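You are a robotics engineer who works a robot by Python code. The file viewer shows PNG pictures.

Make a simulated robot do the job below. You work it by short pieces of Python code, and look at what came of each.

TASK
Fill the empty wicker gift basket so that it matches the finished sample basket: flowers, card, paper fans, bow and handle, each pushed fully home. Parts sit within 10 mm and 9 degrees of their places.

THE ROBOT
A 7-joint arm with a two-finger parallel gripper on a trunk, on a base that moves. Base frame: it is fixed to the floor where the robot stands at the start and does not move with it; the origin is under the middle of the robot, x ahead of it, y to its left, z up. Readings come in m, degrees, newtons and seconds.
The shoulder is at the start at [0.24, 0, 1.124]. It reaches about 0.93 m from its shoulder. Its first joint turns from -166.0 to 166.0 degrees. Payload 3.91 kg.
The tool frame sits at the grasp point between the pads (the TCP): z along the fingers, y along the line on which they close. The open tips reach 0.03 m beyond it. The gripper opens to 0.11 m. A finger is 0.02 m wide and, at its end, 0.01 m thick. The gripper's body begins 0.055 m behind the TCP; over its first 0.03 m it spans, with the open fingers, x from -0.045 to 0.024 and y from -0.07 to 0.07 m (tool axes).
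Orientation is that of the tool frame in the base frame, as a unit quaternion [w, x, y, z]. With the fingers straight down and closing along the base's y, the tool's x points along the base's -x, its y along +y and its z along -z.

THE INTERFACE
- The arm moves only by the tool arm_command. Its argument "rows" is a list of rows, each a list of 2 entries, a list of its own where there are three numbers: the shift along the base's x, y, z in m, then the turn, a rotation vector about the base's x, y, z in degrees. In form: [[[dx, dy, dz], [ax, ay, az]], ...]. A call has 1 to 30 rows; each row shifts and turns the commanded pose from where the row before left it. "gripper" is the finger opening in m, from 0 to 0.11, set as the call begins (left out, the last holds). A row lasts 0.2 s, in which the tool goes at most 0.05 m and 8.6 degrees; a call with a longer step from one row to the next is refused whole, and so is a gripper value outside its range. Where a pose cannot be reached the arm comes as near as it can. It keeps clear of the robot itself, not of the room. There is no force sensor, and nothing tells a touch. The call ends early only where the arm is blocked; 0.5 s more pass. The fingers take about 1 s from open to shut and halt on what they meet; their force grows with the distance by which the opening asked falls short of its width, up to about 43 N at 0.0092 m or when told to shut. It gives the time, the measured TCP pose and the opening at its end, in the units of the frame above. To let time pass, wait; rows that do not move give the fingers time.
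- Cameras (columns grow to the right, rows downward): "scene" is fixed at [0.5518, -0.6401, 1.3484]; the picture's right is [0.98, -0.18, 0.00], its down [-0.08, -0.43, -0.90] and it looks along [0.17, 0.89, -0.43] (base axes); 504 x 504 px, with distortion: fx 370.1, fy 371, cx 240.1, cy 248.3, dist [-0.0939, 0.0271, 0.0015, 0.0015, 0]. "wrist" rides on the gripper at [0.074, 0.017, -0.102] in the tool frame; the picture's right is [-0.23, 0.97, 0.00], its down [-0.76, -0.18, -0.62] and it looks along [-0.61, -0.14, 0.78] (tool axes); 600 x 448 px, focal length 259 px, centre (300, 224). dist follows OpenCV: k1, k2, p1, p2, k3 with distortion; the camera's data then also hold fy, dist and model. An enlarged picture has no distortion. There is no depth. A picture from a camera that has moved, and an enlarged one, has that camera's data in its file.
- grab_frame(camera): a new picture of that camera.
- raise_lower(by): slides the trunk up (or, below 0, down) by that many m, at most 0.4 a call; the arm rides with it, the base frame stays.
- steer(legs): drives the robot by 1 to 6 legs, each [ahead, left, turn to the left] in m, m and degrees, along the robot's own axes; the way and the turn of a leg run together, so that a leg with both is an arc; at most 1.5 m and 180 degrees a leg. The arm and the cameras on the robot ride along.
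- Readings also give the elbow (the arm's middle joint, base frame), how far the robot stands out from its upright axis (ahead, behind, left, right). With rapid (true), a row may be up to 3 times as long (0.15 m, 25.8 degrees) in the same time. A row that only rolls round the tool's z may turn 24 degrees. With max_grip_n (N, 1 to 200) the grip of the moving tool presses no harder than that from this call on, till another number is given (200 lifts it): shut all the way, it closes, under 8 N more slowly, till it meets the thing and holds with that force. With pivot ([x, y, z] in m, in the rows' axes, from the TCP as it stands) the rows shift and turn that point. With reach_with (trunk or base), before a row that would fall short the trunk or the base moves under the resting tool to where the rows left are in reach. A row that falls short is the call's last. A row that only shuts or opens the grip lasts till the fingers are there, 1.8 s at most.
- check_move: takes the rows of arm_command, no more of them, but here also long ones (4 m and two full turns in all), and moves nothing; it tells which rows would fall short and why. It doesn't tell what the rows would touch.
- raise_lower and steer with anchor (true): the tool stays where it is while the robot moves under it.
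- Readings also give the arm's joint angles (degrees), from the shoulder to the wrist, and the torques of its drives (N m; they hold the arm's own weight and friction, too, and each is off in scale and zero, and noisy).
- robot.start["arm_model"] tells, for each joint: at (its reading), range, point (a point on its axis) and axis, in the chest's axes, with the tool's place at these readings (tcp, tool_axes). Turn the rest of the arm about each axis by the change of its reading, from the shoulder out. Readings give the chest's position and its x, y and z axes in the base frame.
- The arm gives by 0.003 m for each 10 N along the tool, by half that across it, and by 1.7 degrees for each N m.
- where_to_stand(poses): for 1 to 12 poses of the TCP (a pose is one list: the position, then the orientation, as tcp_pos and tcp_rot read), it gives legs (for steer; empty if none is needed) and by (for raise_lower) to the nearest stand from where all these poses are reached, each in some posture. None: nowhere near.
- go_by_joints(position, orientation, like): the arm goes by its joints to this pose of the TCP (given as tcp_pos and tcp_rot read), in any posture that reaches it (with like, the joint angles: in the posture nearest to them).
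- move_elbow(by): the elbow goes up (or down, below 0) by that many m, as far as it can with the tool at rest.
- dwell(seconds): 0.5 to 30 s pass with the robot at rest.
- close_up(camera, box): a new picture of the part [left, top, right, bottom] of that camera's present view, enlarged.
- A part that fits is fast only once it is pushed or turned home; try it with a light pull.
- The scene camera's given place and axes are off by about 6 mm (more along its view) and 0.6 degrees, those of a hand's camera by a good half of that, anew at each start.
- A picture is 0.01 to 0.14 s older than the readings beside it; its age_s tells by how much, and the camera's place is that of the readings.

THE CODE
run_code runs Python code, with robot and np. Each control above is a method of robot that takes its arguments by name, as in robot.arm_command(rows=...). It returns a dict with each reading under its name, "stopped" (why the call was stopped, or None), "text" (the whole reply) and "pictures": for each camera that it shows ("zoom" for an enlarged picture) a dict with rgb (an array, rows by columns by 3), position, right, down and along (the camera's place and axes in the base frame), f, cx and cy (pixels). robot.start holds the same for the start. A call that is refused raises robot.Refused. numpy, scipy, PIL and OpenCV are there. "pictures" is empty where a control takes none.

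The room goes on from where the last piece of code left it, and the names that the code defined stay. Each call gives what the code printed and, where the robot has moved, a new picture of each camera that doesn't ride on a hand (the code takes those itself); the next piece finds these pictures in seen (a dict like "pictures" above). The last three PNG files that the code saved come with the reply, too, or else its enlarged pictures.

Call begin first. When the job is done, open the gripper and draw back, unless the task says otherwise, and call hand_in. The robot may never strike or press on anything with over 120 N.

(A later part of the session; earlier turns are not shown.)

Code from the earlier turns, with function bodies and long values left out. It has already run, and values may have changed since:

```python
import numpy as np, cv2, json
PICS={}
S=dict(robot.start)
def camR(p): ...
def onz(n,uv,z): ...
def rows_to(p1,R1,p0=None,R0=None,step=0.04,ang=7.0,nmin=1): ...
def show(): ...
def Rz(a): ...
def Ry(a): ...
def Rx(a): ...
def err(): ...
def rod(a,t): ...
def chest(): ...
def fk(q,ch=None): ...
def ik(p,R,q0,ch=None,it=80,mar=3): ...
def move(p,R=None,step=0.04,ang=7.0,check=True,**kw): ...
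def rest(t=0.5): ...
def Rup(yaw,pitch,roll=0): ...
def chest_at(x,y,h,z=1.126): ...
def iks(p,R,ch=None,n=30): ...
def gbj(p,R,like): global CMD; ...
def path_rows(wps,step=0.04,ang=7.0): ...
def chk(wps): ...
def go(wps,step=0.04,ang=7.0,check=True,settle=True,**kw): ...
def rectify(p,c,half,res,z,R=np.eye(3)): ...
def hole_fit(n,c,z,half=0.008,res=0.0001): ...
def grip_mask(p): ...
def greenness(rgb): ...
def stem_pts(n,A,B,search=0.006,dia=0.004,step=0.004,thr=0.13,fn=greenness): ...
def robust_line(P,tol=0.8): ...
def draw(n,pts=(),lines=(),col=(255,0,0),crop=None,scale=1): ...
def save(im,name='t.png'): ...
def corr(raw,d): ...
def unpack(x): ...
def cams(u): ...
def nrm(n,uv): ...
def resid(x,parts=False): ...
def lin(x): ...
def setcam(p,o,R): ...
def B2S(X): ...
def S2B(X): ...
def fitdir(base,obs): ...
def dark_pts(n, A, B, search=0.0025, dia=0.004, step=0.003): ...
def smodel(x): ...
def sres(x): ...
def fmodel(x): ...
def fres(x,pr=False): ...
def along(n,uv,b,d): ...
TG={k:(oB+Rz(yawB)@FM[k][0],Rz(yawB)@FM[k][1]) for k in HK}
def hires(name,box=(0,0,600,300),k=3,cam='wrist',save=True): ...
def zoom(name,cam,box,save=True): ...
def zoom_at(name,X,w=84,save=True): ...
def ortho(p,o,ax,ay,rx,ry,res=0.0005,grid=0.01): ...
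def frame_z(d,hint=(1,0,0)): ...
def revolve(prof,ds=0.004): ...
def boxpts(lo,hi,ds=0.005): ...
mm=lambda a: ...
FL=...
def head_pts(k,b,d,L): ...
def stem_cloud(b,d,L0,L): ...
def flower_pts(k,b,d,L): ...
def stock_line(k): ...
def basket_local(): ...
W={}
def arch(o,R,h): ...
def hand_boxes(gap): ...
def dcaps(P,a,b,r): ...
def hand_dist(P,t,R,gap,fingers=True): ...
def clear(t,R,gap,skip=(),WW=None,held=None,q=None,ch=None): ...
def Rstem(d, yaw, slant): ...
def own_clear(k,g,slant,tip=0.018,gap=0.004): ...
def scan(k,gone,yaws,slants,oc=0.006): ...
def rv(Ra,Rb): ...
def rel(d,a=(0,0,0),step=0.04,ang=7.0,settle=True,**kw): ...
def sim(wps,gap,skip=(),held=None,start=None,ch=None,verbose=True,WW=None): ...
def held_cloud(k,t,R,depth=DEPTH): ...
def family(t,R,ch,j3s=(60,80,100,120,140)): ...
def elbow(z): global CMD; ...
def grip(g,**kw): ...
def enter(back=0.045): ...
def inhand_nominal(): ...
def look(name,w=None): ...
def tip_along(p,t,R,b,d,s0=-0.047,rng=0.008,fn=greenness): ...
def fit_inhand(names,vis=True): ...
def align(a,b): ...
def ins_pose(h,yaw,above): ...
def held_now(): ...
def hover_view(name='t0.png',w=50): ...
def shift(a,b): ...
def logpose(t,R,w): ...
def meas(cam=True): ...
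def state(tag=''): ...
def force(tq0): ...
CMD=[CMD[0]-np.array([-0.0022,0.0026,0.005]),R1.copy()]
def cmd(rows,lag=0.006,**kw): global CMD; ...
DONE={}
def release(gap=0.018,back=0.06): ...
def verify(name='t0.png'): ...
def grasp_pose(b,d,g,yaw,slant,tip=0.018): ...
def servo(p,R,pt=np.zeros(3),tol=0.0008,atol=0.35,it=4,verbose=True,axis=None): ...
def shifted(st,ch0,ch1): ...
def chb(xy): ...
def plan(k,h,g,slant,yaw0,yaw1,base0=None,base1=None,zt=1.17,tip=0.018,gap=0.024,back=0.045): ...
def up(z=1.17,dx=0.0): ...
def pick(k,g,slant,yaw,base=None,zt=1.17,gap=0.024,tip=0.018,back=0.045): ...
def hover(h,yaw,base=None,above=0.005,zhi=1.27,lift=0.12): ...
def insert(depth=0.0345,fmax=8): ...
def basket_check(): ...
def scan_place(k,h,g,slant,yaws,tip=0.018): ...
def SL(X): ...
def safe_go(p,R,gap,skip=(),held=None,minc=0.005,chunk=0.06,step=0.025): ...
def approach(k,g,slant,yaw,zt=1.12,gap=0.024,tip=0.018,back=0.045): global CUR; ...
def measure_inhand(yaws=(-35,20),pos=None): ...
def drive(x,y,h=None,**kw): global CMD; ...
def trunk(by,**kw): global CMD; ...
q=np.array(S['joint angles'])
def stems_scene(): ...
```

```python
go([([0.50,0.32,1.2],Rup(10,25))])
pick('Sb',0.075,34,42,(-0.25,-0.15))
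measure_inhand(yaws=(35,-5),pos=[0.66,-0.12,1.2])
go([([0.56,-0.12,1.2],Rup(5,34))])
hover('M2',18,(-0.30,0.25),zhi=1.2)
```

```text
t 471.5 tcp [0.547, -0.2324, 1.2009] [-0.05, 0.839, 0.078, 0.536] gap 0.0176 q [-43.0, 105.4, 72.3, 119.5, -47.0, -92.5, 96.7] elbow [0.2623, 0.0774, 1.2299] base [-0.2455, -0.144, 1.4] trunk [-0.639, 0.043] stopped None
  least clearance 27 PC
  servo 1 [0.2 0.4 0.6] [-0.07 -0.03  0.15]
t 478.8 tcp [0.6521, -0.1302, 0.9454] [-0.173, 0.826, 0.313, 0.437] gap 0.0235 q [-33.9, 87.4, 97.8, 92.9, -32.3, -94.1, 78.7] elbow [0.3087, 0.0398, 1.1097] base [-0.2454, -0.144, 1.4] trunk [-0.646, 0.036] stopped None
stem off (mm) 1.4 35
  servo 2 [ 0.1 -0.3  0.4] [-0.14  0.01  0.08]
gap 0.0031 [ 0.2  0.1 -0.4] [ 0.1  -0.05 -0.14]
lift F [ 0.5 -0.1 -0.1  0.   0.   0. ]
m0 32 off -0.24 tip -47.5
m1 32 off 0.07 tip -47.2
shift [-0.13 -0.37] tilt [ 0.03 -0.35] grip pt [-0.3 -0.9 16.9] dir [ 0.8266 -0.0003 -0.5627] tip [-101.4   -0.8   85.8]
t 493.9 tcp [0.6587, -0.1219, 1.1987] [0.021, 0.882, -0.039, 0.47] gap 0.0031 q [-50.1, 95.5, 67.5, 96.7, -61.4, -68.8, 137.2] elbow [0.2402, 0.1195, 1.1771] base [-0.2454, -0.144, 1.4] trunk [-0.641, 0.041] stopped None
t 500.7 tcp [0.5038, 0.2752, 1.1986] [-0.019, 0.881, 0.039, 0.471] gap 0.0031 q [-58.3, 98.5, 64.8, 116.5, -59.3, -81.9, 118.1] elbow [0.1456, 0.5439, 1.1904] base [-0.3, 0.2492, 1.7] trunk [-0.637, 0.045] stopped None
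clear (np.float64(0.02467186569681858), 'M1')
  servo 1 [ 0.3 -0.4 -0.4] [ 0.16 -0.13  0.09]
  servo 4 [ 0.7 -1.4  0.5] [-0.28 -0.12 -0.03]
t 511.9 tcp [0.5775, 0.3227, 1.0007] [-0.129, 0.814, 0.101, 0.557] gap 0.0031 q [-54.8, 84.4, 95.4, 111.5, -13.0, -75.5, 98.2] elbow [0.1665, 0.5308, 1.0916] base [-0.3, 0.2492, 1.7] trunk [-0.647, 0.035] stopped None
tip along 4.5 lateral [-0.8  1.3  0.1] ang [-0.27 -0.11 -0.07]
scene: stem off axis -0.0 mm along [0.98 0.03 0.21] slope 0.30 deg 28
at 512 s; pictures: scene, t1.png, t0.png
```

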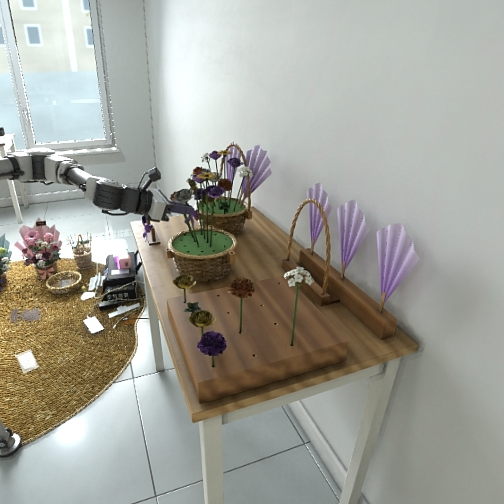

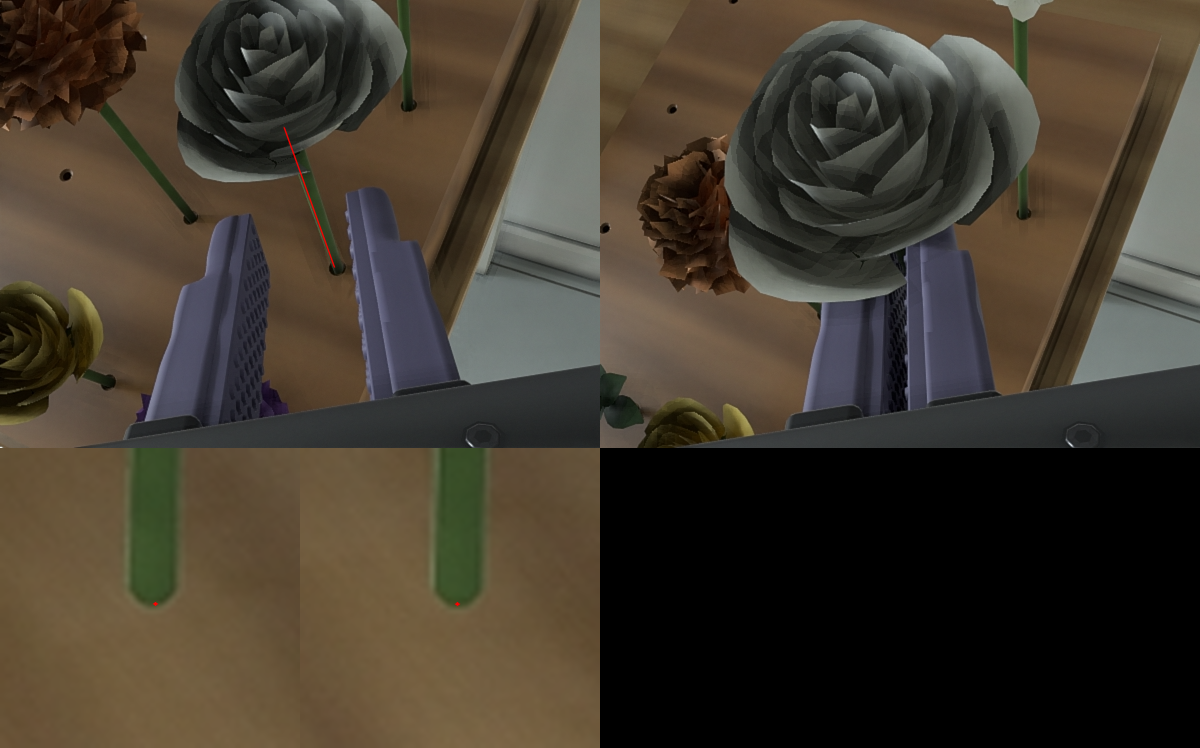

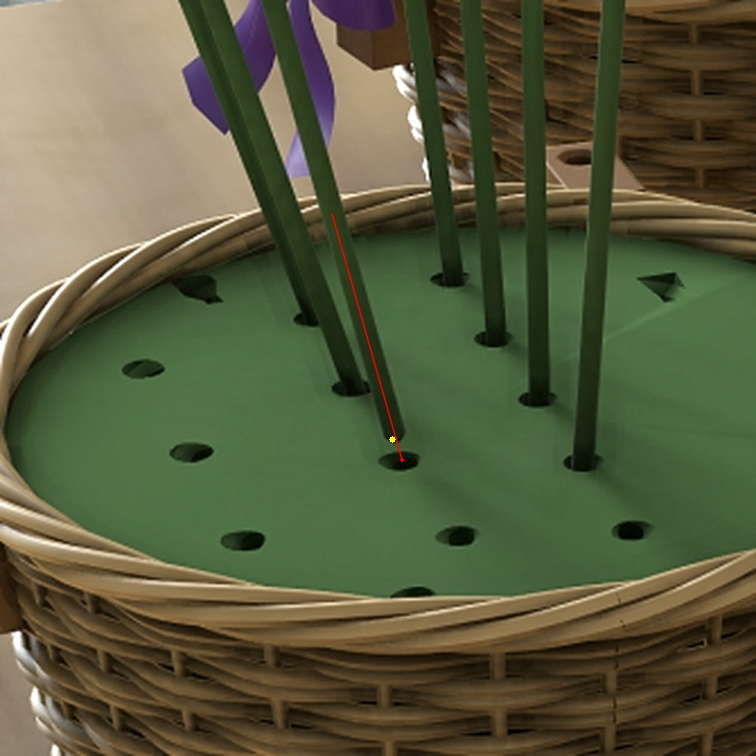

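```python
rel([0,-0.001,0]); insert(); release(back=0.08); verify()
scan_place('Wb','T4',0.116,25,[0,10,20,30,40,50,60])
scan_place('Wb','T4',0.108,35,[0,10,20,30,40,50,60])
plan('Wb','T4',0.116,25,32,30,base0=(-0.18,-0.1),base1=(-0.25,0.1));
```

```text
start cmd 5.5 est 4.7 raw 5.7 lat [-0.6  0.6 -0. ] ang [-0.3  -0.11 -0.08] gap 0.0031 tq [0.15, 16.46, -8.74, -0.04, 0.91, -0.04, -0.08]
  at 2.0 push -0.0 [0.3 0.  0.1] lat [-0.6 -0.5 -0.2]
  at -0.6 push -0.2 [-0.5 -0.   0.1] lat [-0.1 -0.5 -0.1]
  at -3.8 push -0.0 [-0.6 -0.6 -0.2] lat [-0.1 -0.3 -0.1]
  at -6.4 push 2.0 [-2.  -1.4 -2.7] lat [-0.5 -0.8 -0.2]
  at -9.4 push 1.4 [-2.5 -1.5 -2.2] lat [-0.3 -0.5 -0.2]
  at -17.5 push 1.0 [-3.2 -0.9 -1.9] lat [-0.6 -1.2 -0.3]
  at -25.1 push 1.8 [-3.8 -1.7 -3. ] lat [-0.3 -1.  -0.2]
  at -31.7 push 0.9 [-2.3 -1.5 -1.7] lat [-0.8 -0.2 -0.2]
  at -33.1 push 0.8 [-2.7 -1.6 -1.6] lat [-0.6 -0.5 -0.2]
  at -34.7 push 1.6 [-1.8 -1.  -2.2] lat [-0.7 -0.5 -0.2]
  at -34.9 push 3.7 [-0.6 -1.5 -4.3] lat [-0.8 -0.6 -0.3]
  at -35.5 push 7.3 [ 0.3 -0.  -7.5] lat [-1.1 -0.8 -0.4]
  at -35.6 push 11.0 [  2.7   0.1 -10.8] lat [-0.2 -1.2 -0.2]
seated cmd -37.5 est -35.8 raw -34.5 lat [-0.2 -0.8 -0.2] ang [-0.18  0.22 -0.  ] gap 0.0031 tq [0.26, 13.2, -4.98, -0.52, -0.61, 0.05, -0.23]
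[ 0.6 -0.2 -7.7 -0.1 -0.1  0. ]
t 532.5 tcp [0.516, 0.3015, 0.9858] [-0.129, 0.815, 0.101, 0.556] gap 0.018 q [-58.1, 82.5, 98.1, 123.3, -9.5, -83.8, 95.5] elbow [0.1479, 0.5411, 1.0791] base [-0.3, 0.2492, 1.7] trunk [-0.647, 0.035] stopped None
Wb T4 25 [(0, 10, 'M2'), (10, 16, 'M2'), (20, 23, 'M2'), (30, 24, 'T3'), (40, 22, 'T3'), (50, 21, 'T3'), (60, 20, 'T3')]
Wb T4 35 [(0, 11, 'T3'), (10, 20, 'M2'), (20, 26, 'M2'), (30, 26, 'T3'), (40, 25, 'T3'), (50, 23, 'T3'), (60, 22, 'T3')]
own 8.9
  wp 0 ok clear 22 M2 margin 22 J4 [-56.  95.  75. 122. -33. -89. 106.] elbow z 1.17
  wp 0 ok clear 50 None margin 18 J6 [-34.  97.  78.  95. -33. -97.  99.] elbow z 1.18
  wp 1 ok clear 50 None margin 18 J6 [-36.  83.  93.  98. -18. -92.  86.] elbow z 1.09
  wp 2 ok clear 25 Bb margin 25 J6 [-35.  82.  94.  90. -17. -85.  87.] elbow z 1.08
  wp 0 ok clear 18 table/held margin 27 J6 [-35.  87.  89.  92. -23. -88.  92.] elbow z 1.11
  wp 0 ok clear 33 block/held margin 19 J2 [-31. 105.  73.  80. -39. -93. 109.] elbow z 1.24
  -- place
  wp 0 ok clear 47 T3/held margin 15 J2 [-45. 109.  79.  91. -36. -88. 124.] elbow z 1.25
  wp 1 ok clear 1 T3/held margin 16 J2 [-46.  97.  92.  99. -23. -88. 111.] elbow z 1.17
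  wp 2 ok clear 10 basket/held margin 28 J2 [-49.  92.  98. 101. -16. -84. 107.] elbow z 1.14
  wp 0 ok clear 25 T3 margin 31 J6 [-51.  89. 101. 100. -12. -82. 104.] elbow z 1.12
  wp 0 ok clear 34 T3 margin 24 J6 [-52.  90. 100. 111. -13. -91. 103.] elbow z 1.13
at 532 s; pictures: scene, t0.png
```

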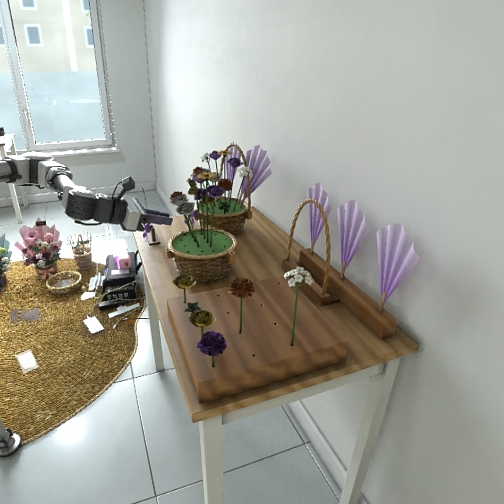

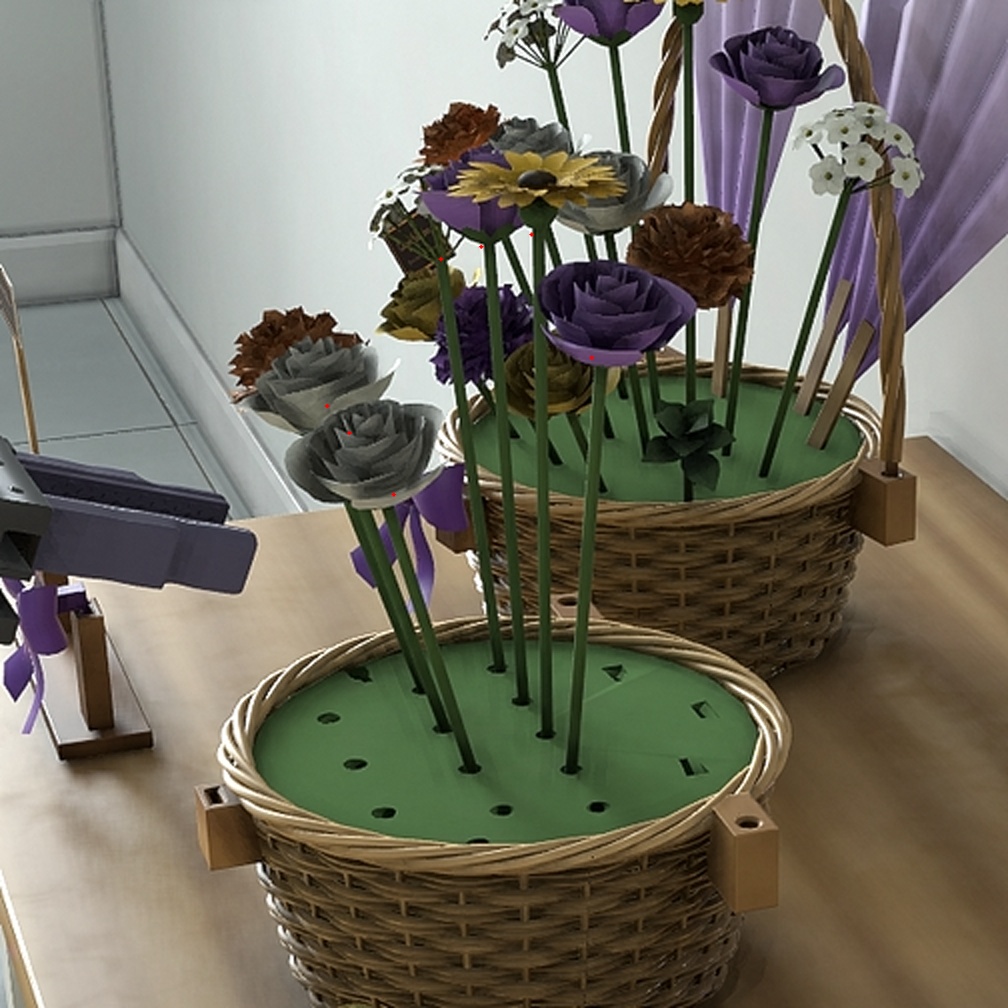

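```python
def hover(h,yaw,base=None,above=0.005,lift=0.2,side=0.0):
    if base: drive(*base)
    CUR['h']=h; CUR['yaw']=yaw; hb,hd=TG[h]; hc=held_now()
    t2,R1,tipT=ins_pose(h,yaw,above); u_=t2+hd*lift
    safe_go([u_[0],u_[1],max(CMD[0][2],u_[2])],R1,0.004,held=hc,chunk=0.2,step=0.04,minc=0.01)
    safe_go(t2+hd*lift,R1,0.004,held=hc,chunk=0.1,minc=0.01)
    safe_go(t2+hd*0.02,R1,0.004,held=hc,chunk=0.07,step=0.02)
    servo(t2+hd*0.02,R1,tipT,it=2,axis=hd,tol=0.001)
    rel(-hd*0.01); meas(); rel(-hd*0.005); meas()
    servo(t2,R1,tipT,axis=hd); show()
    p=hover_view()
    P=robust_line(dark_pts(p,hb+hd*(above+0.004),hb+hd*(above+0.06),search=0.003,step=0.002),1.0)
    if P is not None:
        N=np.cross(hb-p['position'],hd)@camR(p); e=nrm('hv',P[:,:2])@N/np.hypot(N[0],N[1])*np.linalg.norm(hb-p['position'])*1000
        c=np.polyfit(P[:,3]*56,e,1); print('scene: stem off axis %.1f mm along'%c[1],(camR(p)@N/np.linalg.norm(N)).round(2),'slope %.2f deg'%np.degrees(c[0]),len(P))
up(1.17,-0.01)
pick('Wb',0.116,25,32,(-0.18,-0.1))
measure_inhand(yaws=(30,-10),pos=[0.74,-0.14,1.25])
hover('T4',30,(-0.25,0.1))
```

```text
t 538.6 tcp [0.6252, -0.0481, 1.169] [-0.13, 0.815, 0.103, 0.556] gap 0.018 q [-57.9, 94.8, 75.0, 123.9, -33.2, -89.8, 106.3] elbow [0.2682, 0.1933, 1.172] base [-0.1824, -0.106, 1.8] trunk [-0.647, 0.035] stopped None
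  least clearance 50 None
  servo 1 [-0.3  0.1  0.1] [-0.09  0.03  0.22]
t 545.1 tcp [0.7266, -0.108, 0.9787] [-0.144, 0.813, 0.233, 0.514] gap 0.0237 q [-36.1, 81.9, 92.5, 98.5, -17.1, -91.6, 87.5] elbow [0.3616, 0.0926, 1.0813] base [-0.1824, -0.106, 1.8] trunk [-0.647, 0.035] stopped None
stem off (mm) 0.2 57
  servo 1 [ 0.3  0.1 -0.3] [-0.08 -0.04  0.18]
gap 0.0028 [-0.1 -0.1  0.1] [ 0.05  0.03 -0.11]
lift F [ 1.3 -0.3 -0.4 -0.1 -0.   0. ]
m0 46 off -0.62 tip -49.1
m1 46 off 0.24 tip -48.0
shift [-0.54 -1.5 ] tilt [0.06 0.07] grip pt [-0.6 -1.2 16.9] dir [ 0.9068 -0.0001 -0.4215] tip [-149.8   -1.1   86.3]
t 558.0 tcp [0.7406, -0.1394, 1.2479] [0.046, 0.838, -0.075, 0.538] gap 0.0028 q [-42.1, 92.9, 62.4, 95.3, -53.2, -66.6, 138.5] elbow [0.3394, 0.1286, 1.1677] base [-0.1824, -0.106, 1.8] trunk [-0.647, 0.035] stopped None
t 561.6 tcp [0.6723, 0.0643, 1.2488] [0.046, 0.838, -0.075, 0.538] gap 0.0028 q [-42.1, 92.9, 62.4, 95.3, -53.1, -66.7, 138.4] elbow [0.2714, 0.3303, 1.1652] base [-0.2465, 0.1019, 2.0] trunk [-0.647, 0.035] stopped None
  least clearance 50 None
  least clearance 45 T3/held
  least clearance 21 basket/held
  servo 1 [ 0.2 -0.1 -0.4] [ 0.13  0.02 -0.17]
  servo 2 [ 0.2 -0.2 -0.1] [ 0.13  0.07 -0.17]
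t 576.6 tcp [0.6601, 0.2347, 1.03] [-0.3, 0.792, 0.096, 0.522] gap 0.0031 q [-49.9, 87.2, 94.3, 100.9, -12.1, -85.3, 110.6] elbow [0.2434, 0.3648, 1.1119] base [-0.2465, 0.1019, 2.0] trunk [-0.648, 0.034] stopped None
tip along 4.9 lateral [-0.2  0.2  0.1] ang [ 0.14 -0.   -0.01]
scene: stem off axis 0.4 mm along [ 0.97 -0.19 -0.16] slope -0.06 deg 27
at 577 s; pictures: scene, t1.png, t0.png
```

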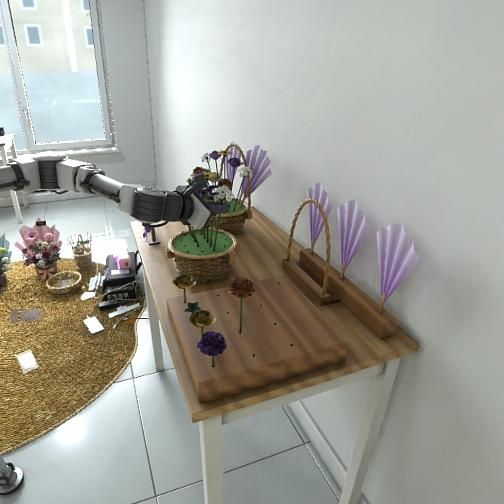

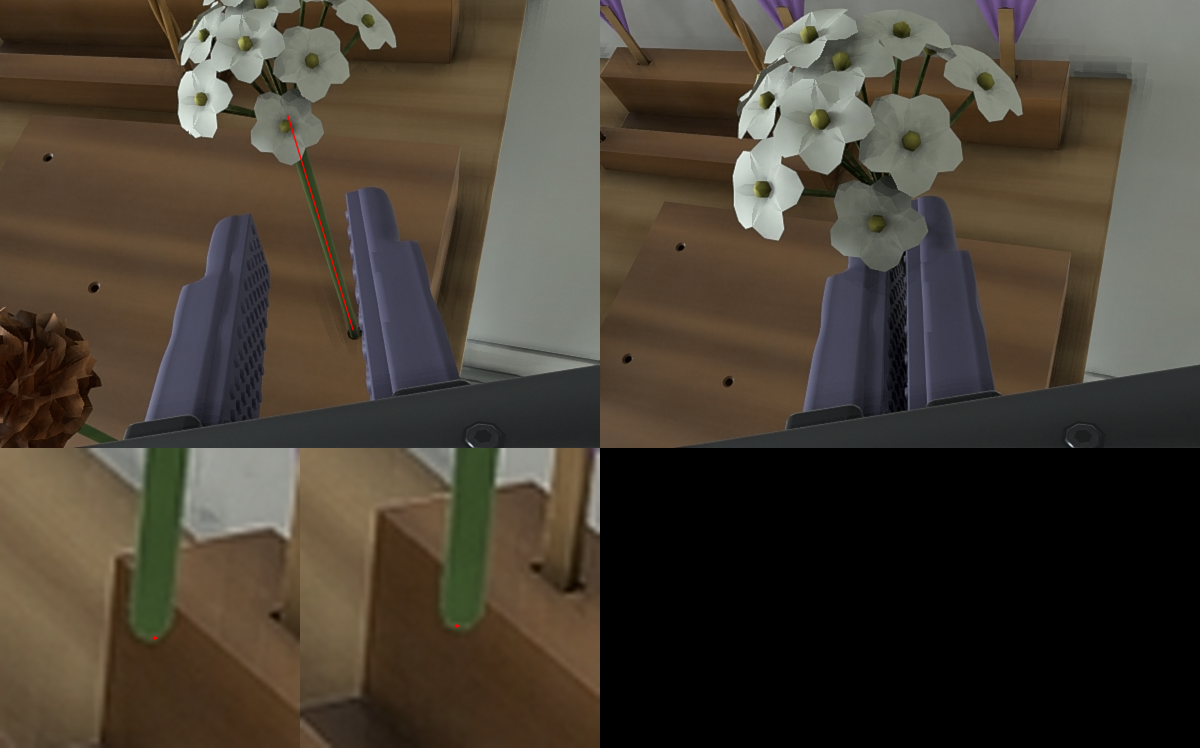

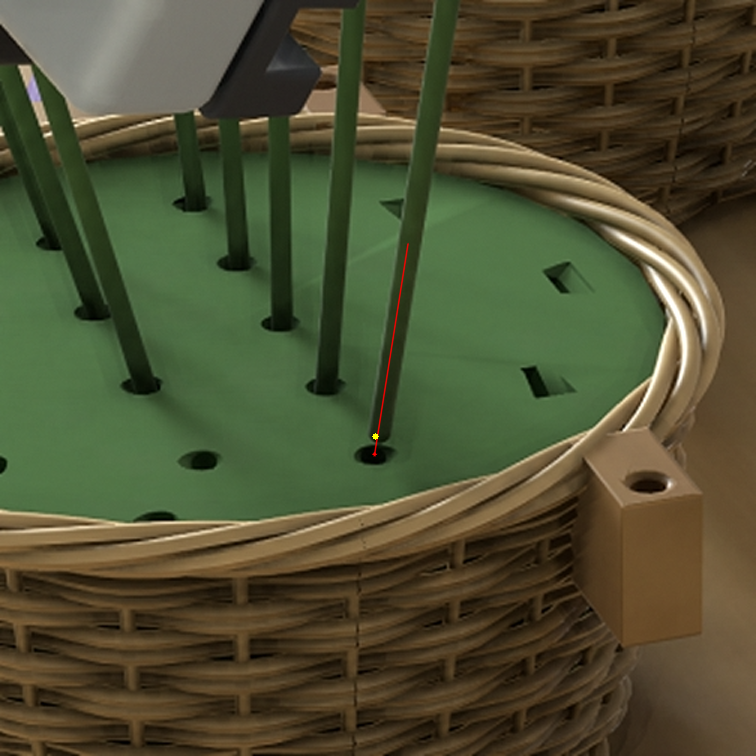

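```python
rel([-0.0004,0,0]); insert(); release(back=0.08); verify()
scan('Bb',[],[-50,-40,-30,30,40,50,60,70],[25,30,35],oc=0.005)
scan('Bb',['Gb'],[-30,-20,-10,0,10],[20,25,30,35],oc=0.005)
for k in ['Ga','Gb','PC']: scan(k,[],[-10,0,10,20,30],[10,15,20,25],oc=0.004)
for sl,g in [(15,0.027),(20,0.025),(25,0.023)]:
    scan_place('Ga','F0',g,sl,[-40,-25,-10,0,10,25])
```

```text
start cmd 5.0 est 5.3 raw 4.4 lat [-0.5 -0.3 -0.1] ang [0.12 0.03 0.  ] gap 0.0031 tq [0.16, 18.49, -8.54, -0.72, 0.96, -0.12, -0.1]
  at 1.5 push -0.2 [-0.4 -0.3  0.1] lat [-1.3 -0.3 -0. ]
  at -1.4 push 0.0 [-0.3 -0.4 -0.2] lat [-1.3 -0.2  0. ]
  at -4.6 push -0.3 [-0.8 -0.2  0.3] lat [-1.   0.6  0.3]
  at -8.1 push -0.4 [-0.4 -0.2  0.4] lat [-0.8  0.7  0.4]
  at -14.7 push -0.4 [-0.5 -0.1  0.4] lat [-1.   0.2  0.2]
  at -20.6 push -0.5 [-1.  -0.5  0.4] lat [-1.1 -0.4 -0.1]
  at -28.6 push -0.1 [-1.2 -0.4  0.1] lat [-1.5 -0.3 -0. ]
  at -32.8 push -0.0 [-1.7 -0.7 -0.1] lat [-1.3  0.4  0.3]
  at -34.3 push 1.1 [-1.6  0.1 -1. ] lat [-1.4  0.5  0.3]
  at -34.8 push 5.5 [-0.7  2.1 -5.1] lat [-0.7  0.9  0.4]
  at -34.3 push 7.6 [-1.5  3.3 -6.8] lat [-0.5  0.4  0.2]
  at -34.5 push 11.0 [ -0.6   4.4 -10. ] lat [-0.5  0.6  0.3]
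seated cmd -37.9 est -34.1 raw -33.6 lat [-0.4  0.2  0.1] ang [0.   0.12 0.05] gap 0.0031 tq [-1.58, 15.53, -5.78, -1.85, -0.1, -0.65, -0.09]
[-1.1  2.4 -5.6  0.1 -0.1  0. ]
t 595.2 tcp [0.5958, 0.2065, 1.0142] [-0.301, 0.792, 0.093, 0.523] gap 0.0181 q [-53.3, 85.4, 96.6, 114.2, -9.3, -94.8, 107.6] elbow [0.2245, 0.3796, 1.099] base [-0.2465, 0.1019, 2.0] trunk [-0.648, 0.034] stopped None
Bb slant 25 g 73 [(-50, 15), (-40, 7), (-30, 1), (30, -6), (40, -5), (50, -7), (60, -5), (70, 0)]
Bb slant 30 g 69 [(-50, 17), (-40, 8), (-30, 3), (30, -5), (40, -2), (50, -2), (60, -2), (70, 3)]
Bb slant 35 g 65 [(-50, 18), (-40, 9), (-30, 6), (30, -2), (40, 2), (50, 3), (60, 2), (70, 6)]
Bb slant 20 g 75 [(-30, 16), (-20, 15), (-10, 22), (0, 12), (10, 4)]
Bb slant 25 g 73 [(-30, 22), (-20, 21), (-10, 26), (0, 15), (10, 8)]
Bb slant 30 g 69 [(-30, 25), (-20, 25), (-10, 29), (0, 17), (10, 10)]
Bb slant 35 g 65 [(-30, 29), (-20, 28), (-10, 30), (0, 19), (10, 13)]
Ga slant 10 g 29 [(-10, 17), (0, 17), (10, 17), (20, 17), (30, 16)]
Ga slant 15 g 29 [(-10, 16), (0, 16), (10, 16), (20, 16), (30, 16)]
Ga slant 20 g 27 [(-10, 13), (0, 13), (10, 13), (20, 13), (30, 13)]
Ga slant 25 g 25 [(-10, 10), (0, 10), (10, 11), (20, 10), (30, 10)]
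Gb slant 10 g 29 [(-10, 17), (0, 17), (10, 17), (20, 17), (30, 17)]
Gb slant 15 g 29 [(-10, 16), (0, 16), (10, 16), (20, 16), (30, 16)]
Gb slant 20 g 27 [(-10, 13), (0, 13), (10, 13), (20, 13), (30, 13)]
Gb slant 25 g 25 [(-10, 10), (0, 10), (10, 11), (20, 10), (30, 11)]
PC slant 10 g 26 [(-10, 14), (0, 14), (10, 14), (20, 14), (30, 14)]
PC slant 15 g 24 [(-10, 11), (0, 11), (10, 11), (20, 11), (30, 11)]
PC slant 20 g 22 [(-10, 8), (0, 8), (10, 9), (20, 8), (30, 8)]
PC slant 25 g 18 [(-10, 4), (0, 4), (10, 4), (20, 4), (30, 4)]
Ga F0 15 [(-40, -11, 'cardstand'), (-25, 11, 'basket'), (-10, 11, 'basket'), (0, 10, 'basket'), (10, 9, 'basket'), (25, 8, 'basket')]
Ga F0 20 [(-40, -7, 'cardstand'), (-25, 10, 'basket'), (-10, 10, 'basket'), (0, 9, 'basket'), (10, 8, 'basket'), (25, 6, 'basket')]
Ga F0 25 [(-40, -4, 'cardstand'), (-25, 9, 'basket'), (-10, 8, 'basket'), (0, 7, 'basket'), (10, 6, 'basket'), (25, 4, 'basket')]
at 595 s; pictures: scene, t0.png
```

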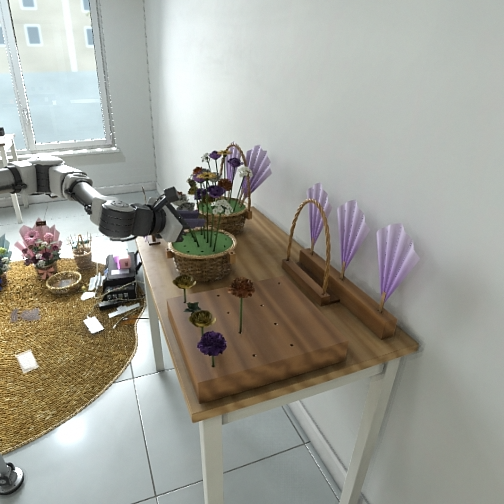

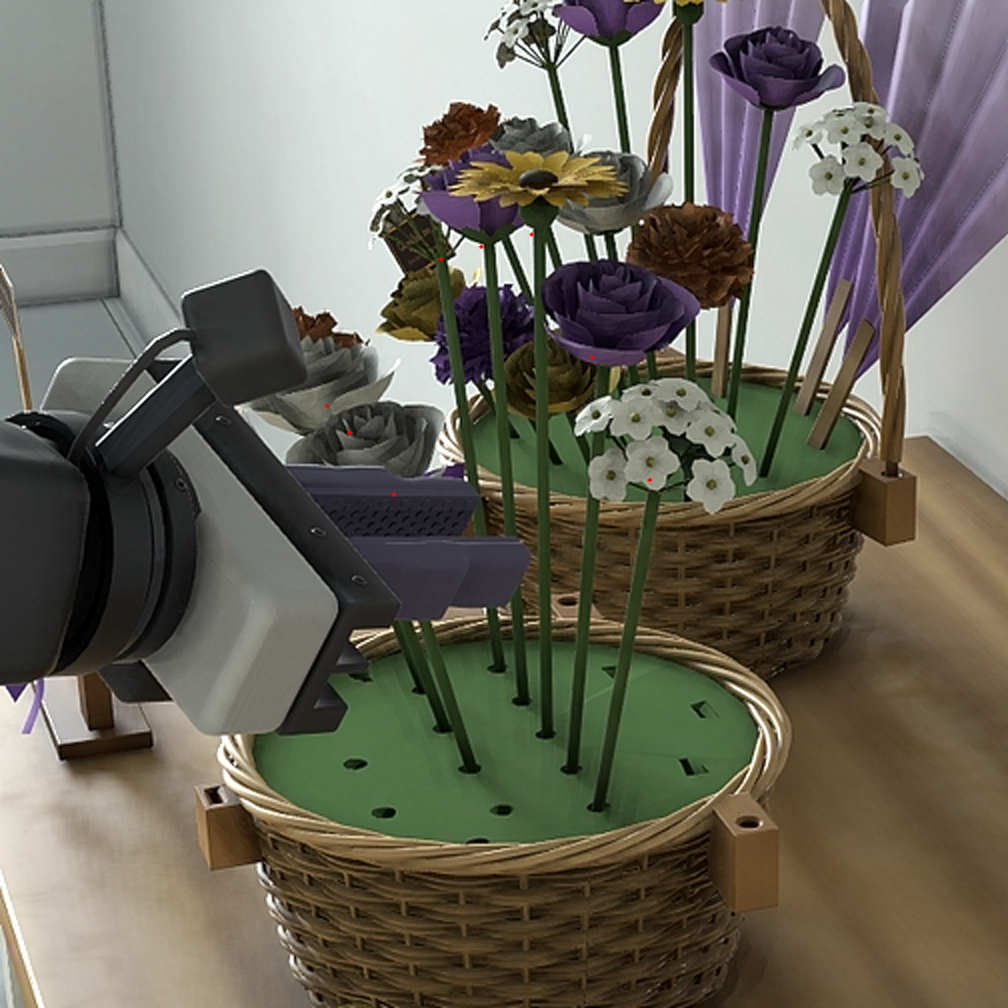

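```python
rel(-CMD[1][:,2]*0.04); drive(-0.32,0.12)
safe_go([0.46,0.05,1.0],Rup(0,10),0.018,chunk=0.15,step=0.04)
safe_go([0.48,0.02,0.845],Rup(2,-8),0.018); grip(0.11); show()
hires('C4',(80,40,520,260),4);
```

```text
t 598.7 tcp [0.4918, 0.2024, 1.0258] [-0.301, 0.792, 0.093, 0.522] gap 0.0181 q [-53.3, 85.7, 95.8, 120.5, -10.1, -101.0, 107.0] elbow [0.1501, 0.3991, 1.1012] base [-0.3208, 0.1162, 1.5] trunk [-0.648, 0.034] stopped None
  least clearance 50 None
  least clearance 28 block
t 606.8 tcp [0.4783, 0.0198, 0.8452] [-0.011, 0.654, 0.011, 0.756] gap 0.1101 q [-46.5, 60.0, 119.4, 106.8, 51.2, -76.5, 71.9] elbow [0.1422, 0.3306, 0.9332] base [-0.3208, 0.1162, 1.5] trunk [-0.64, 0.042] stopped None
at 607 s; pictures: scene, C4.png
```

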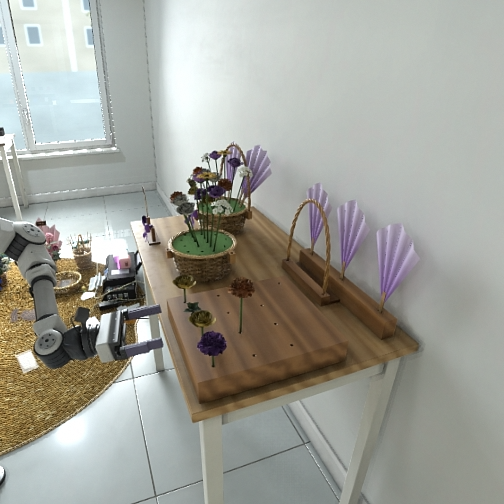

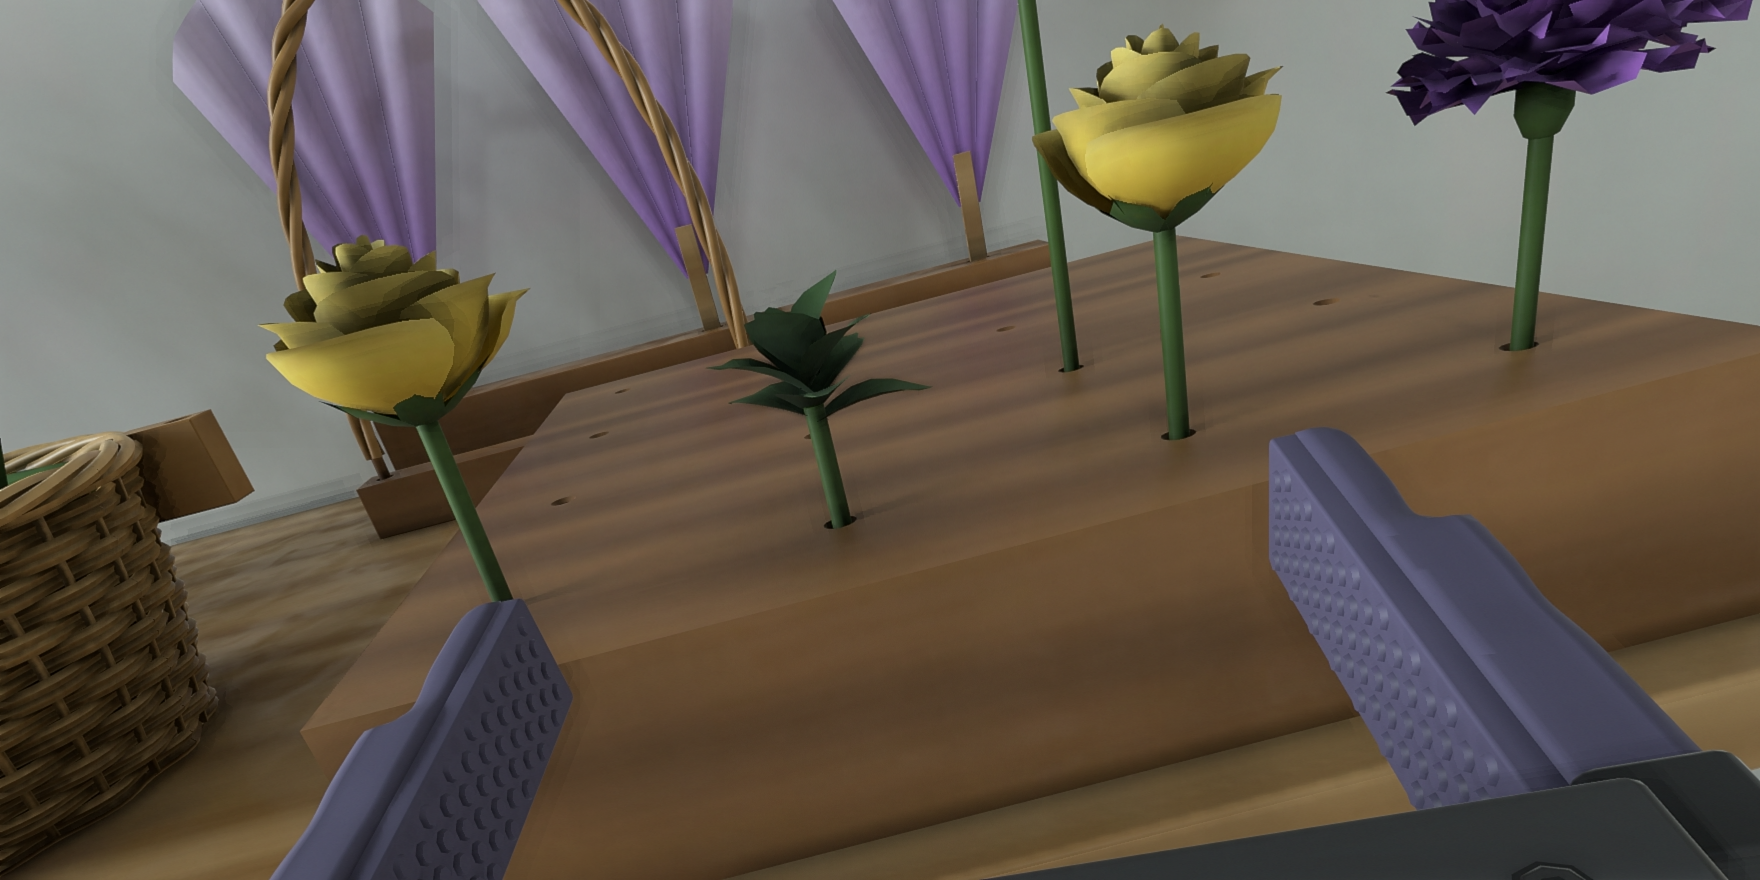

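```python
ims=[]
for k in ['Ga','Iv','Gb','PC']:
    n='C4'; b,d=stock_line(k); v=b-PICS[n]['position']; v[2]=0; v/=np.linalg.norm(v); ax=np.array([v[1],-v[0],0])
    ims.append(ortho(n,b,ax,np.array([0,0,1.]),(-0.035,0.035),(-0.005,0.085),0.00015)[:598,:465])
save(np.hstack(ims),'t0.png')
for k,uv in [('Ga',(429,424)),('Iv',(816,412)),('Gb',(1165,231)),('PC',(1541,137))]: print(k,along('C4',uv,*stock_line(k)))
```

```text
Ga 0.03897776264327407
Iv 0.0223480533107818
Gb 0.039300961346778476
PC 0.038688631644494834
at 607 s; pictures: t0.png
```

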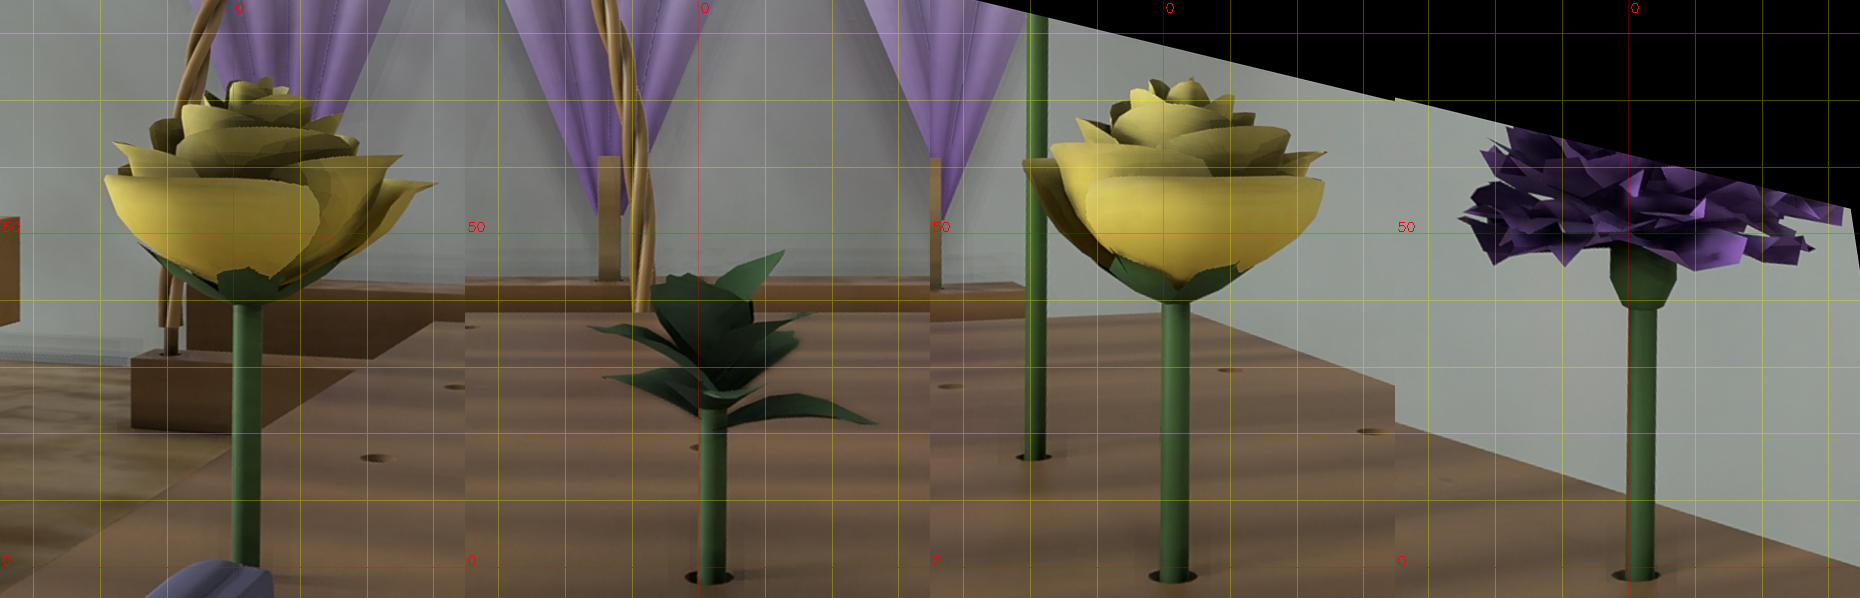

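```python
FL['Ga']=FL['Gb']=('rose',0.0405); FL['PC']=('carn',0.0405); FL['Iv']=('ivy',0.0225)
for k in ['Ga','Gb','PC','Iv']: W[k]=flower_pts(k,*stock_line(k),FL[k][1])
def combo(k,h,y0,y1s,tip=0.02):
    hb,hd=TG[h]; b,d=stock_line(k)
    for sl in [5,10,15,20,25]:
        best=[]
        for g in np.arange(0.017,0.03,0.0015):
            oc=own_clear(k,g,sl,tip); cs=clear(*grasp_pose(b,d,g,y0,sl,tip),0.02,[k])[0]
            for y in y1s:
                t,R=grasp_pose(hb,hd,g+0.015,y,sl,tip); c=min([clear(t+hd*a,R,0.004,[k]) for a in (0,0.03)]+[clear(t-R[:,2]*a,R,0.014,[k]) for a in (0,0.015,0.03)],key=lambda c:c[0])
                best.append((min(oc,cs,c[0]),round(g*1000,1),y,round(oc*1000,1),round(cs*1000,1),round(c[0]*1000,1),c[1]))
        print(k,h,sl,max(best)[1:])
combo('Gb','F0',10,[-25,-10,5]); combo('PC','F1',10,[10]); combo('Ga','F2',10,[25,40,55])
```

```text
Gb F0 5 (np.float64(24.5), 5, np.float64(5.3), np.float64(13.2), np.float64(5.6), 'basket')
Gb F0 10 (np.float64(23.0), -10, np.float64(6.3), np.float64(11.1), np.float64(6.0), 'basket')
Gb F0 15 (np.float64(23.0), 5, np.float64(5.8), np.float64(10.7), np.float64(6.0), 'basket')
Gb F0 20 (np.float64(21.5), -10, np.float64(6.5), np.float64(8.5), np.float64(6.6), 'basket')
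Gb F0 25 (np.float64(20.0), -10, np.float64(5.9), np.float64(6.3), np.float64(6.0), 'basket')
PC F1 5 (np.float64(26.0), 10, np.float64(3.9), np.float64(14.9), np.float64(2.7), 'basket')
PC F1 10 (np.float64(24.5), 10, np.float64(4.9), np.float64(12.7), np.float64(5.2), 'basket')
PC F1 15 (np.float64(23.0), 10, np.float64(5.0), np.float64(10.8), np.float64(6.3), 'basket')
PC F1 20 (np.float64(20.0), 10, np.float64(5.3), np.float64(7.0), np.float64(5.9), 'basket')
PC F1 25 (np.float64(18.5), 10, np.float64(3.9), np.float64(4.9), np.float64(6.9), 'basket')
Ga F2 5 (np.float64(24.5), 40, np.float64(5.3), np.float64(13.1), np.float64(5.7), 'basket')
Ga F2 10 (np.float64(23.0), 40, np.float64(6.3), np.float64(11.0), np.float64(6.0), 'basket')
Ga F2 15 (np.float64(21.5), 40, np.float64(7.2), np.float64(9.2), np.float64(5.9), 'basket')
Ga F2 20 (np.float64(21.5), 40, np.float64(6.5), np.float64(8.4), np.float64(7.2), 'basket')
Ga F2 25 (np.float64(20.0), 40, np.float64(5.9), np.float64(6.3), np.float64(6.9), 'basket')
at 607 s; pictures: none, as the robot has not moved
```

```python
grip(0.024); safe_go([0.47,0.02,0.95],Rup(5,15),0.024)
plan('Gb','F0',0.022,18,8,-5,base0=(-0.32,0.116),base1=(-0.36,0.33),zt=0.95,tip=0.02);
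```

```text
least clearance 32 block
own 6.3
  wp 0 ok clear 50 None margin 22 J4 [-46.  68.  99. 125.   8. -84.  97.] elbow z 0.98
  wp 0 ok clear 50 None margin 24 J4 [-30.  68.  91. 109.   3. -87.  98.] elbow z 0.99
  wp 1 ok clear 23 block margin 29 J6 [-30.  63.  98. 104.  10. -82.  93.] elbow z 0.96
  wp 2 ok clear 9 block margin 35 J6 [-28.  64.  96.  95.   9. -75.  92.] elbow z 0.96
  wp 0 ok clear 18 table/held margin 35 J6 [-28.  68.  91. 100.   3. -80.  97.] elbow z 0.99
  wp 0 ok clear 33 block/held margin 24 J6 [-21.  95.  63.  95. -27. -91. 117.] elbow z 1.17
  -- place
  wp 0 ok clear 50 None margin 25 J6 [-62.  70.  59. 119. -17. -48. 121.] elbow z 1.02
  wp 1 ok clear 22 M1/held margin 25 J4 [-76.  35.  81. 116.  11. -22. 128.] elbow z 0.83
  wp 2 ok clear 9 basket/held margin 33 J4 [-68.  27.  75. 104.  19. -13. 128.] elbow z 0.81
  wp 0 ok clear 7 basket margin 44 J7 [-59.  23.  65.  96.  24.  -6. 127.] elbow z 0.80
  wp 0 ok clear 6 basket margin 41 J7 [-85.  20.  89. 106.  21.  -6. 131.] elbow z 0.79
at 612 s; pictures: scene
```

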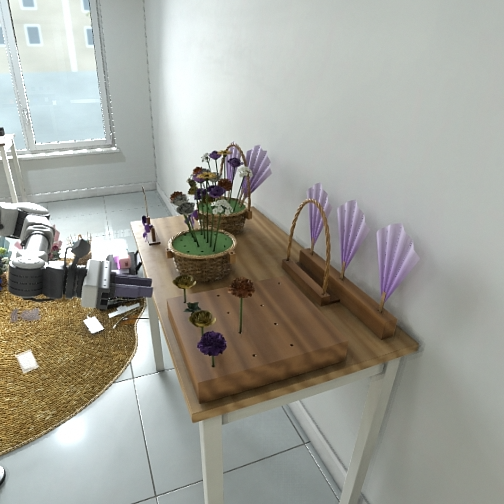

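```python
elbow(1.08)
pick('Gb',0.022,18,8,zt=0.95,tip=0.02)
measure_inhand(yaws=(15,-25),pos=[0.60,-0.05,1.12])
elbow(1.2)
def plan_place(h,yaw,base=None,lift=0.12,gap=0.014):
    hb,hd=TG[h]; ch=chest(); st=(*CMD,np.array(S['joint angles'])); hc=held_now()
    if base: c=chb(base); st=shifted(st,ch,c); ch=c; print('after drive',st[0],clear(st[0],st[1],0.004,held=hc))
    t2,R1,tipT=ins_pose(h,yaw,0.005); u_=t2+hd*lift
    st=sim([([u_[0],u_[1],max(st[0][2],u_[2])],R1),(u_,R1),(t2,R1)],0.004,held=hc,start=st,ch=ch)
    st=sim([(t2-hd*0.04,R1)],0.004,start=st,ch=ch); st=sim([(t2-hd*0.04-R1[:,2]*0.07,R1)],gap,start=st,ch=ch)
plan_place('F0',-5,(-0.33,0.36))
```

```text
t 613.3 tcp [0.4681, 0.0198, 0.949] [-0.025, 0.791, 0.034, 0.61] gap 0.0244 q [-42.4, 83.7, 107.7, 125.5, 1.4, -85.9, 80.1] elbow [0.1983, 0.3479, 1.0765] base [-0.3208, 0.1162, 1.5] trunk [-0.64, 0.042] stopped None
  least clearance 23 block
  servo 2 [ 0.7 -0.9 -0.7] [-0.21 -0.31 -0.18]
t 618.3 tcp [0.53, -0.0428, 0.8777] [-0.047, 0.808, 0.055, 0.585] gap 0.0244 q [-27.4, 76.6, 107.4, 104.4, 0.5, -83.7, 79.1] elbow [0.2395, 0.2644, 1.0334] base [-0.3208, 0.1162, 1.5] trunk [-0.64, 0.042] stopped None
stem off (mm) 0.4 13
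  servo 2 [0.  0.6 0.5] [-0.14  0.1  -0.12]
gap 0.003 [ 0.  -0.7 -0.6] [ 0.06 -0.11  0.15]
lift F [0.3 0.1 0.4 0.  0.  0. ]
Traceback (most recent call last):
  File "code78", line 4, in <module>
    measure_inhand(yaws=(15,-25),pos=[0.60,-0.05,1.12])
    ~~~~~~~~~~~~~~^^^^^^^^^^^^^^^^^^^^^^^^^^^^^^^^^^^^^
  File "code64", line 25, in measure_inhand
    fit_inhand(names); CUR['stip']=-0.0493; show()
    ~~~~~~~~~~^^^^^^^
  File "code38", line 25, in fit_inhand
    s=least_squares(res,np.zeros(4)); b,d=line(s.x); ims=[]; tips=[]
  File "code38", line 24, in res
    return np.r_[np.concatenate(r),(gp[1]-YMID)/0.0005,(d[1]-0)/0.004,(gp-(b0+d0*CUR['g']))@F[:,1]/0.0015]
                 ~~~~~~~~~~~~~~^^^
ValueError: need at least one array to concatenate
at 632 s; pictures: scene, t1.png
```

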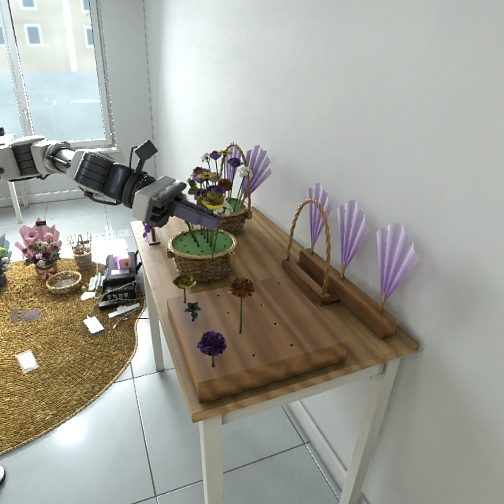

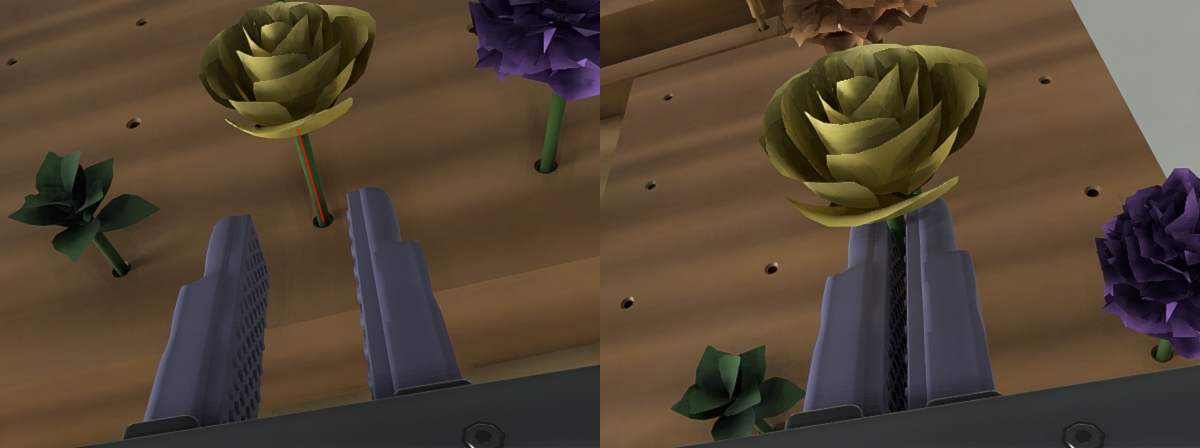

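```python
measure_inhand(yaws=(-25,15),pos=[0.60,-0.17,1.06])
go([([0.55,0.0,1.12],Rup(0,10))]); elbow(1.2)
def plan_place(h,yaw,base=None,lift=0.12,gap=0.014):
    hb,hd=TG[h]; ch=chest(); st=(*CMD,np.array(S['joint angles'])); hc=held_now()
    if base: c=chb(base); st=shifted(st,ch,c); ch=c; print('after drive',st[0],clear(st[0],st[1],0.004,held=hc))
    t2,R1,tipT=ins_pose(h,yaw,0.005); u_=t2+hd*lift
    st=sim([([u_[0],u_[1],max(st[0][2],u_[2])],R1),(u_,R1),(t2,R1)],0.004,held=hc,start=st,ch=ch)
    st=sim([(t2-hd*0.04,R1)],0.004,start=st,ch=ch); st=sim([(t2-hd*0.04-R1[:,2]*0.07,R1)],gap,start=st,ch=ch)
plan_place('F0',0,(-0.33,0.36))
```

```text
m0 15 off 0.28 tip -48.1
m1 15 off -0.27 tip -48.0
shift [0.41 0.04] tilt [0.05 0.53] grip pt [ 0.7 -0.9 20.1] dir [ 0.9545  0.0002 -0.2983] tip [-66.2  -0.9  41. ]
t 636.4 tcp [0.5995, -0.1693, 1.06] [-0.075, 0.803, 0.106, 0.581] gap 0.003 q [-2.8, 86.7, 86.9, 79.4, -14.4, -90.2, 92.3] elbow [0.2827, 0.1173, 1.1113] base [-0.3208, 0.1162, 1.5] trunk [-0.645, 0.037] stopped None
t 640.3 tcp [0.5504, 0.0013, 1.1203] [0.0, 0.766, 0.003, 0.643] gap 0.003 q [-39.8, 102.5, 93.1, 115.0, -18.0, -71.4, 84.7] elbow [0.2049, 0.3312, 1.1994] base [-0.3208, 0.1162, 1.5] trunk [-0.639, 0.044] stopped None
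after drive [0.5408 0.2438 1.12  ] (0.05, None)
  wp 0 ok clear 48 M2/held margin 15 J4 [-73.  90.  97. 132.  20. -61.  67.] elbow z 1.12
  wp 1 ok clear 42 M0/held margin 15 J4 [-73.  81. 107. 129.  34. -61.  64.] elbow z 1.06
  wp 2 ok clear 5 basket/held margin 20 J4 [-64.  71. 113. 111.  48. -59.  56.] elbow z 0.99
  wp 0 ok clear 5 basket margin 33 J3 [-60.  68. 114. 104.  51. -58.  53.] elbow z 0.97
  wp 0 ok clear 4 basket margin 26 J3 [-68.  67. 121. 114.  56. -63.  55.] elbow z 0.97
at 640 s; pictures: scene, t1.png
```

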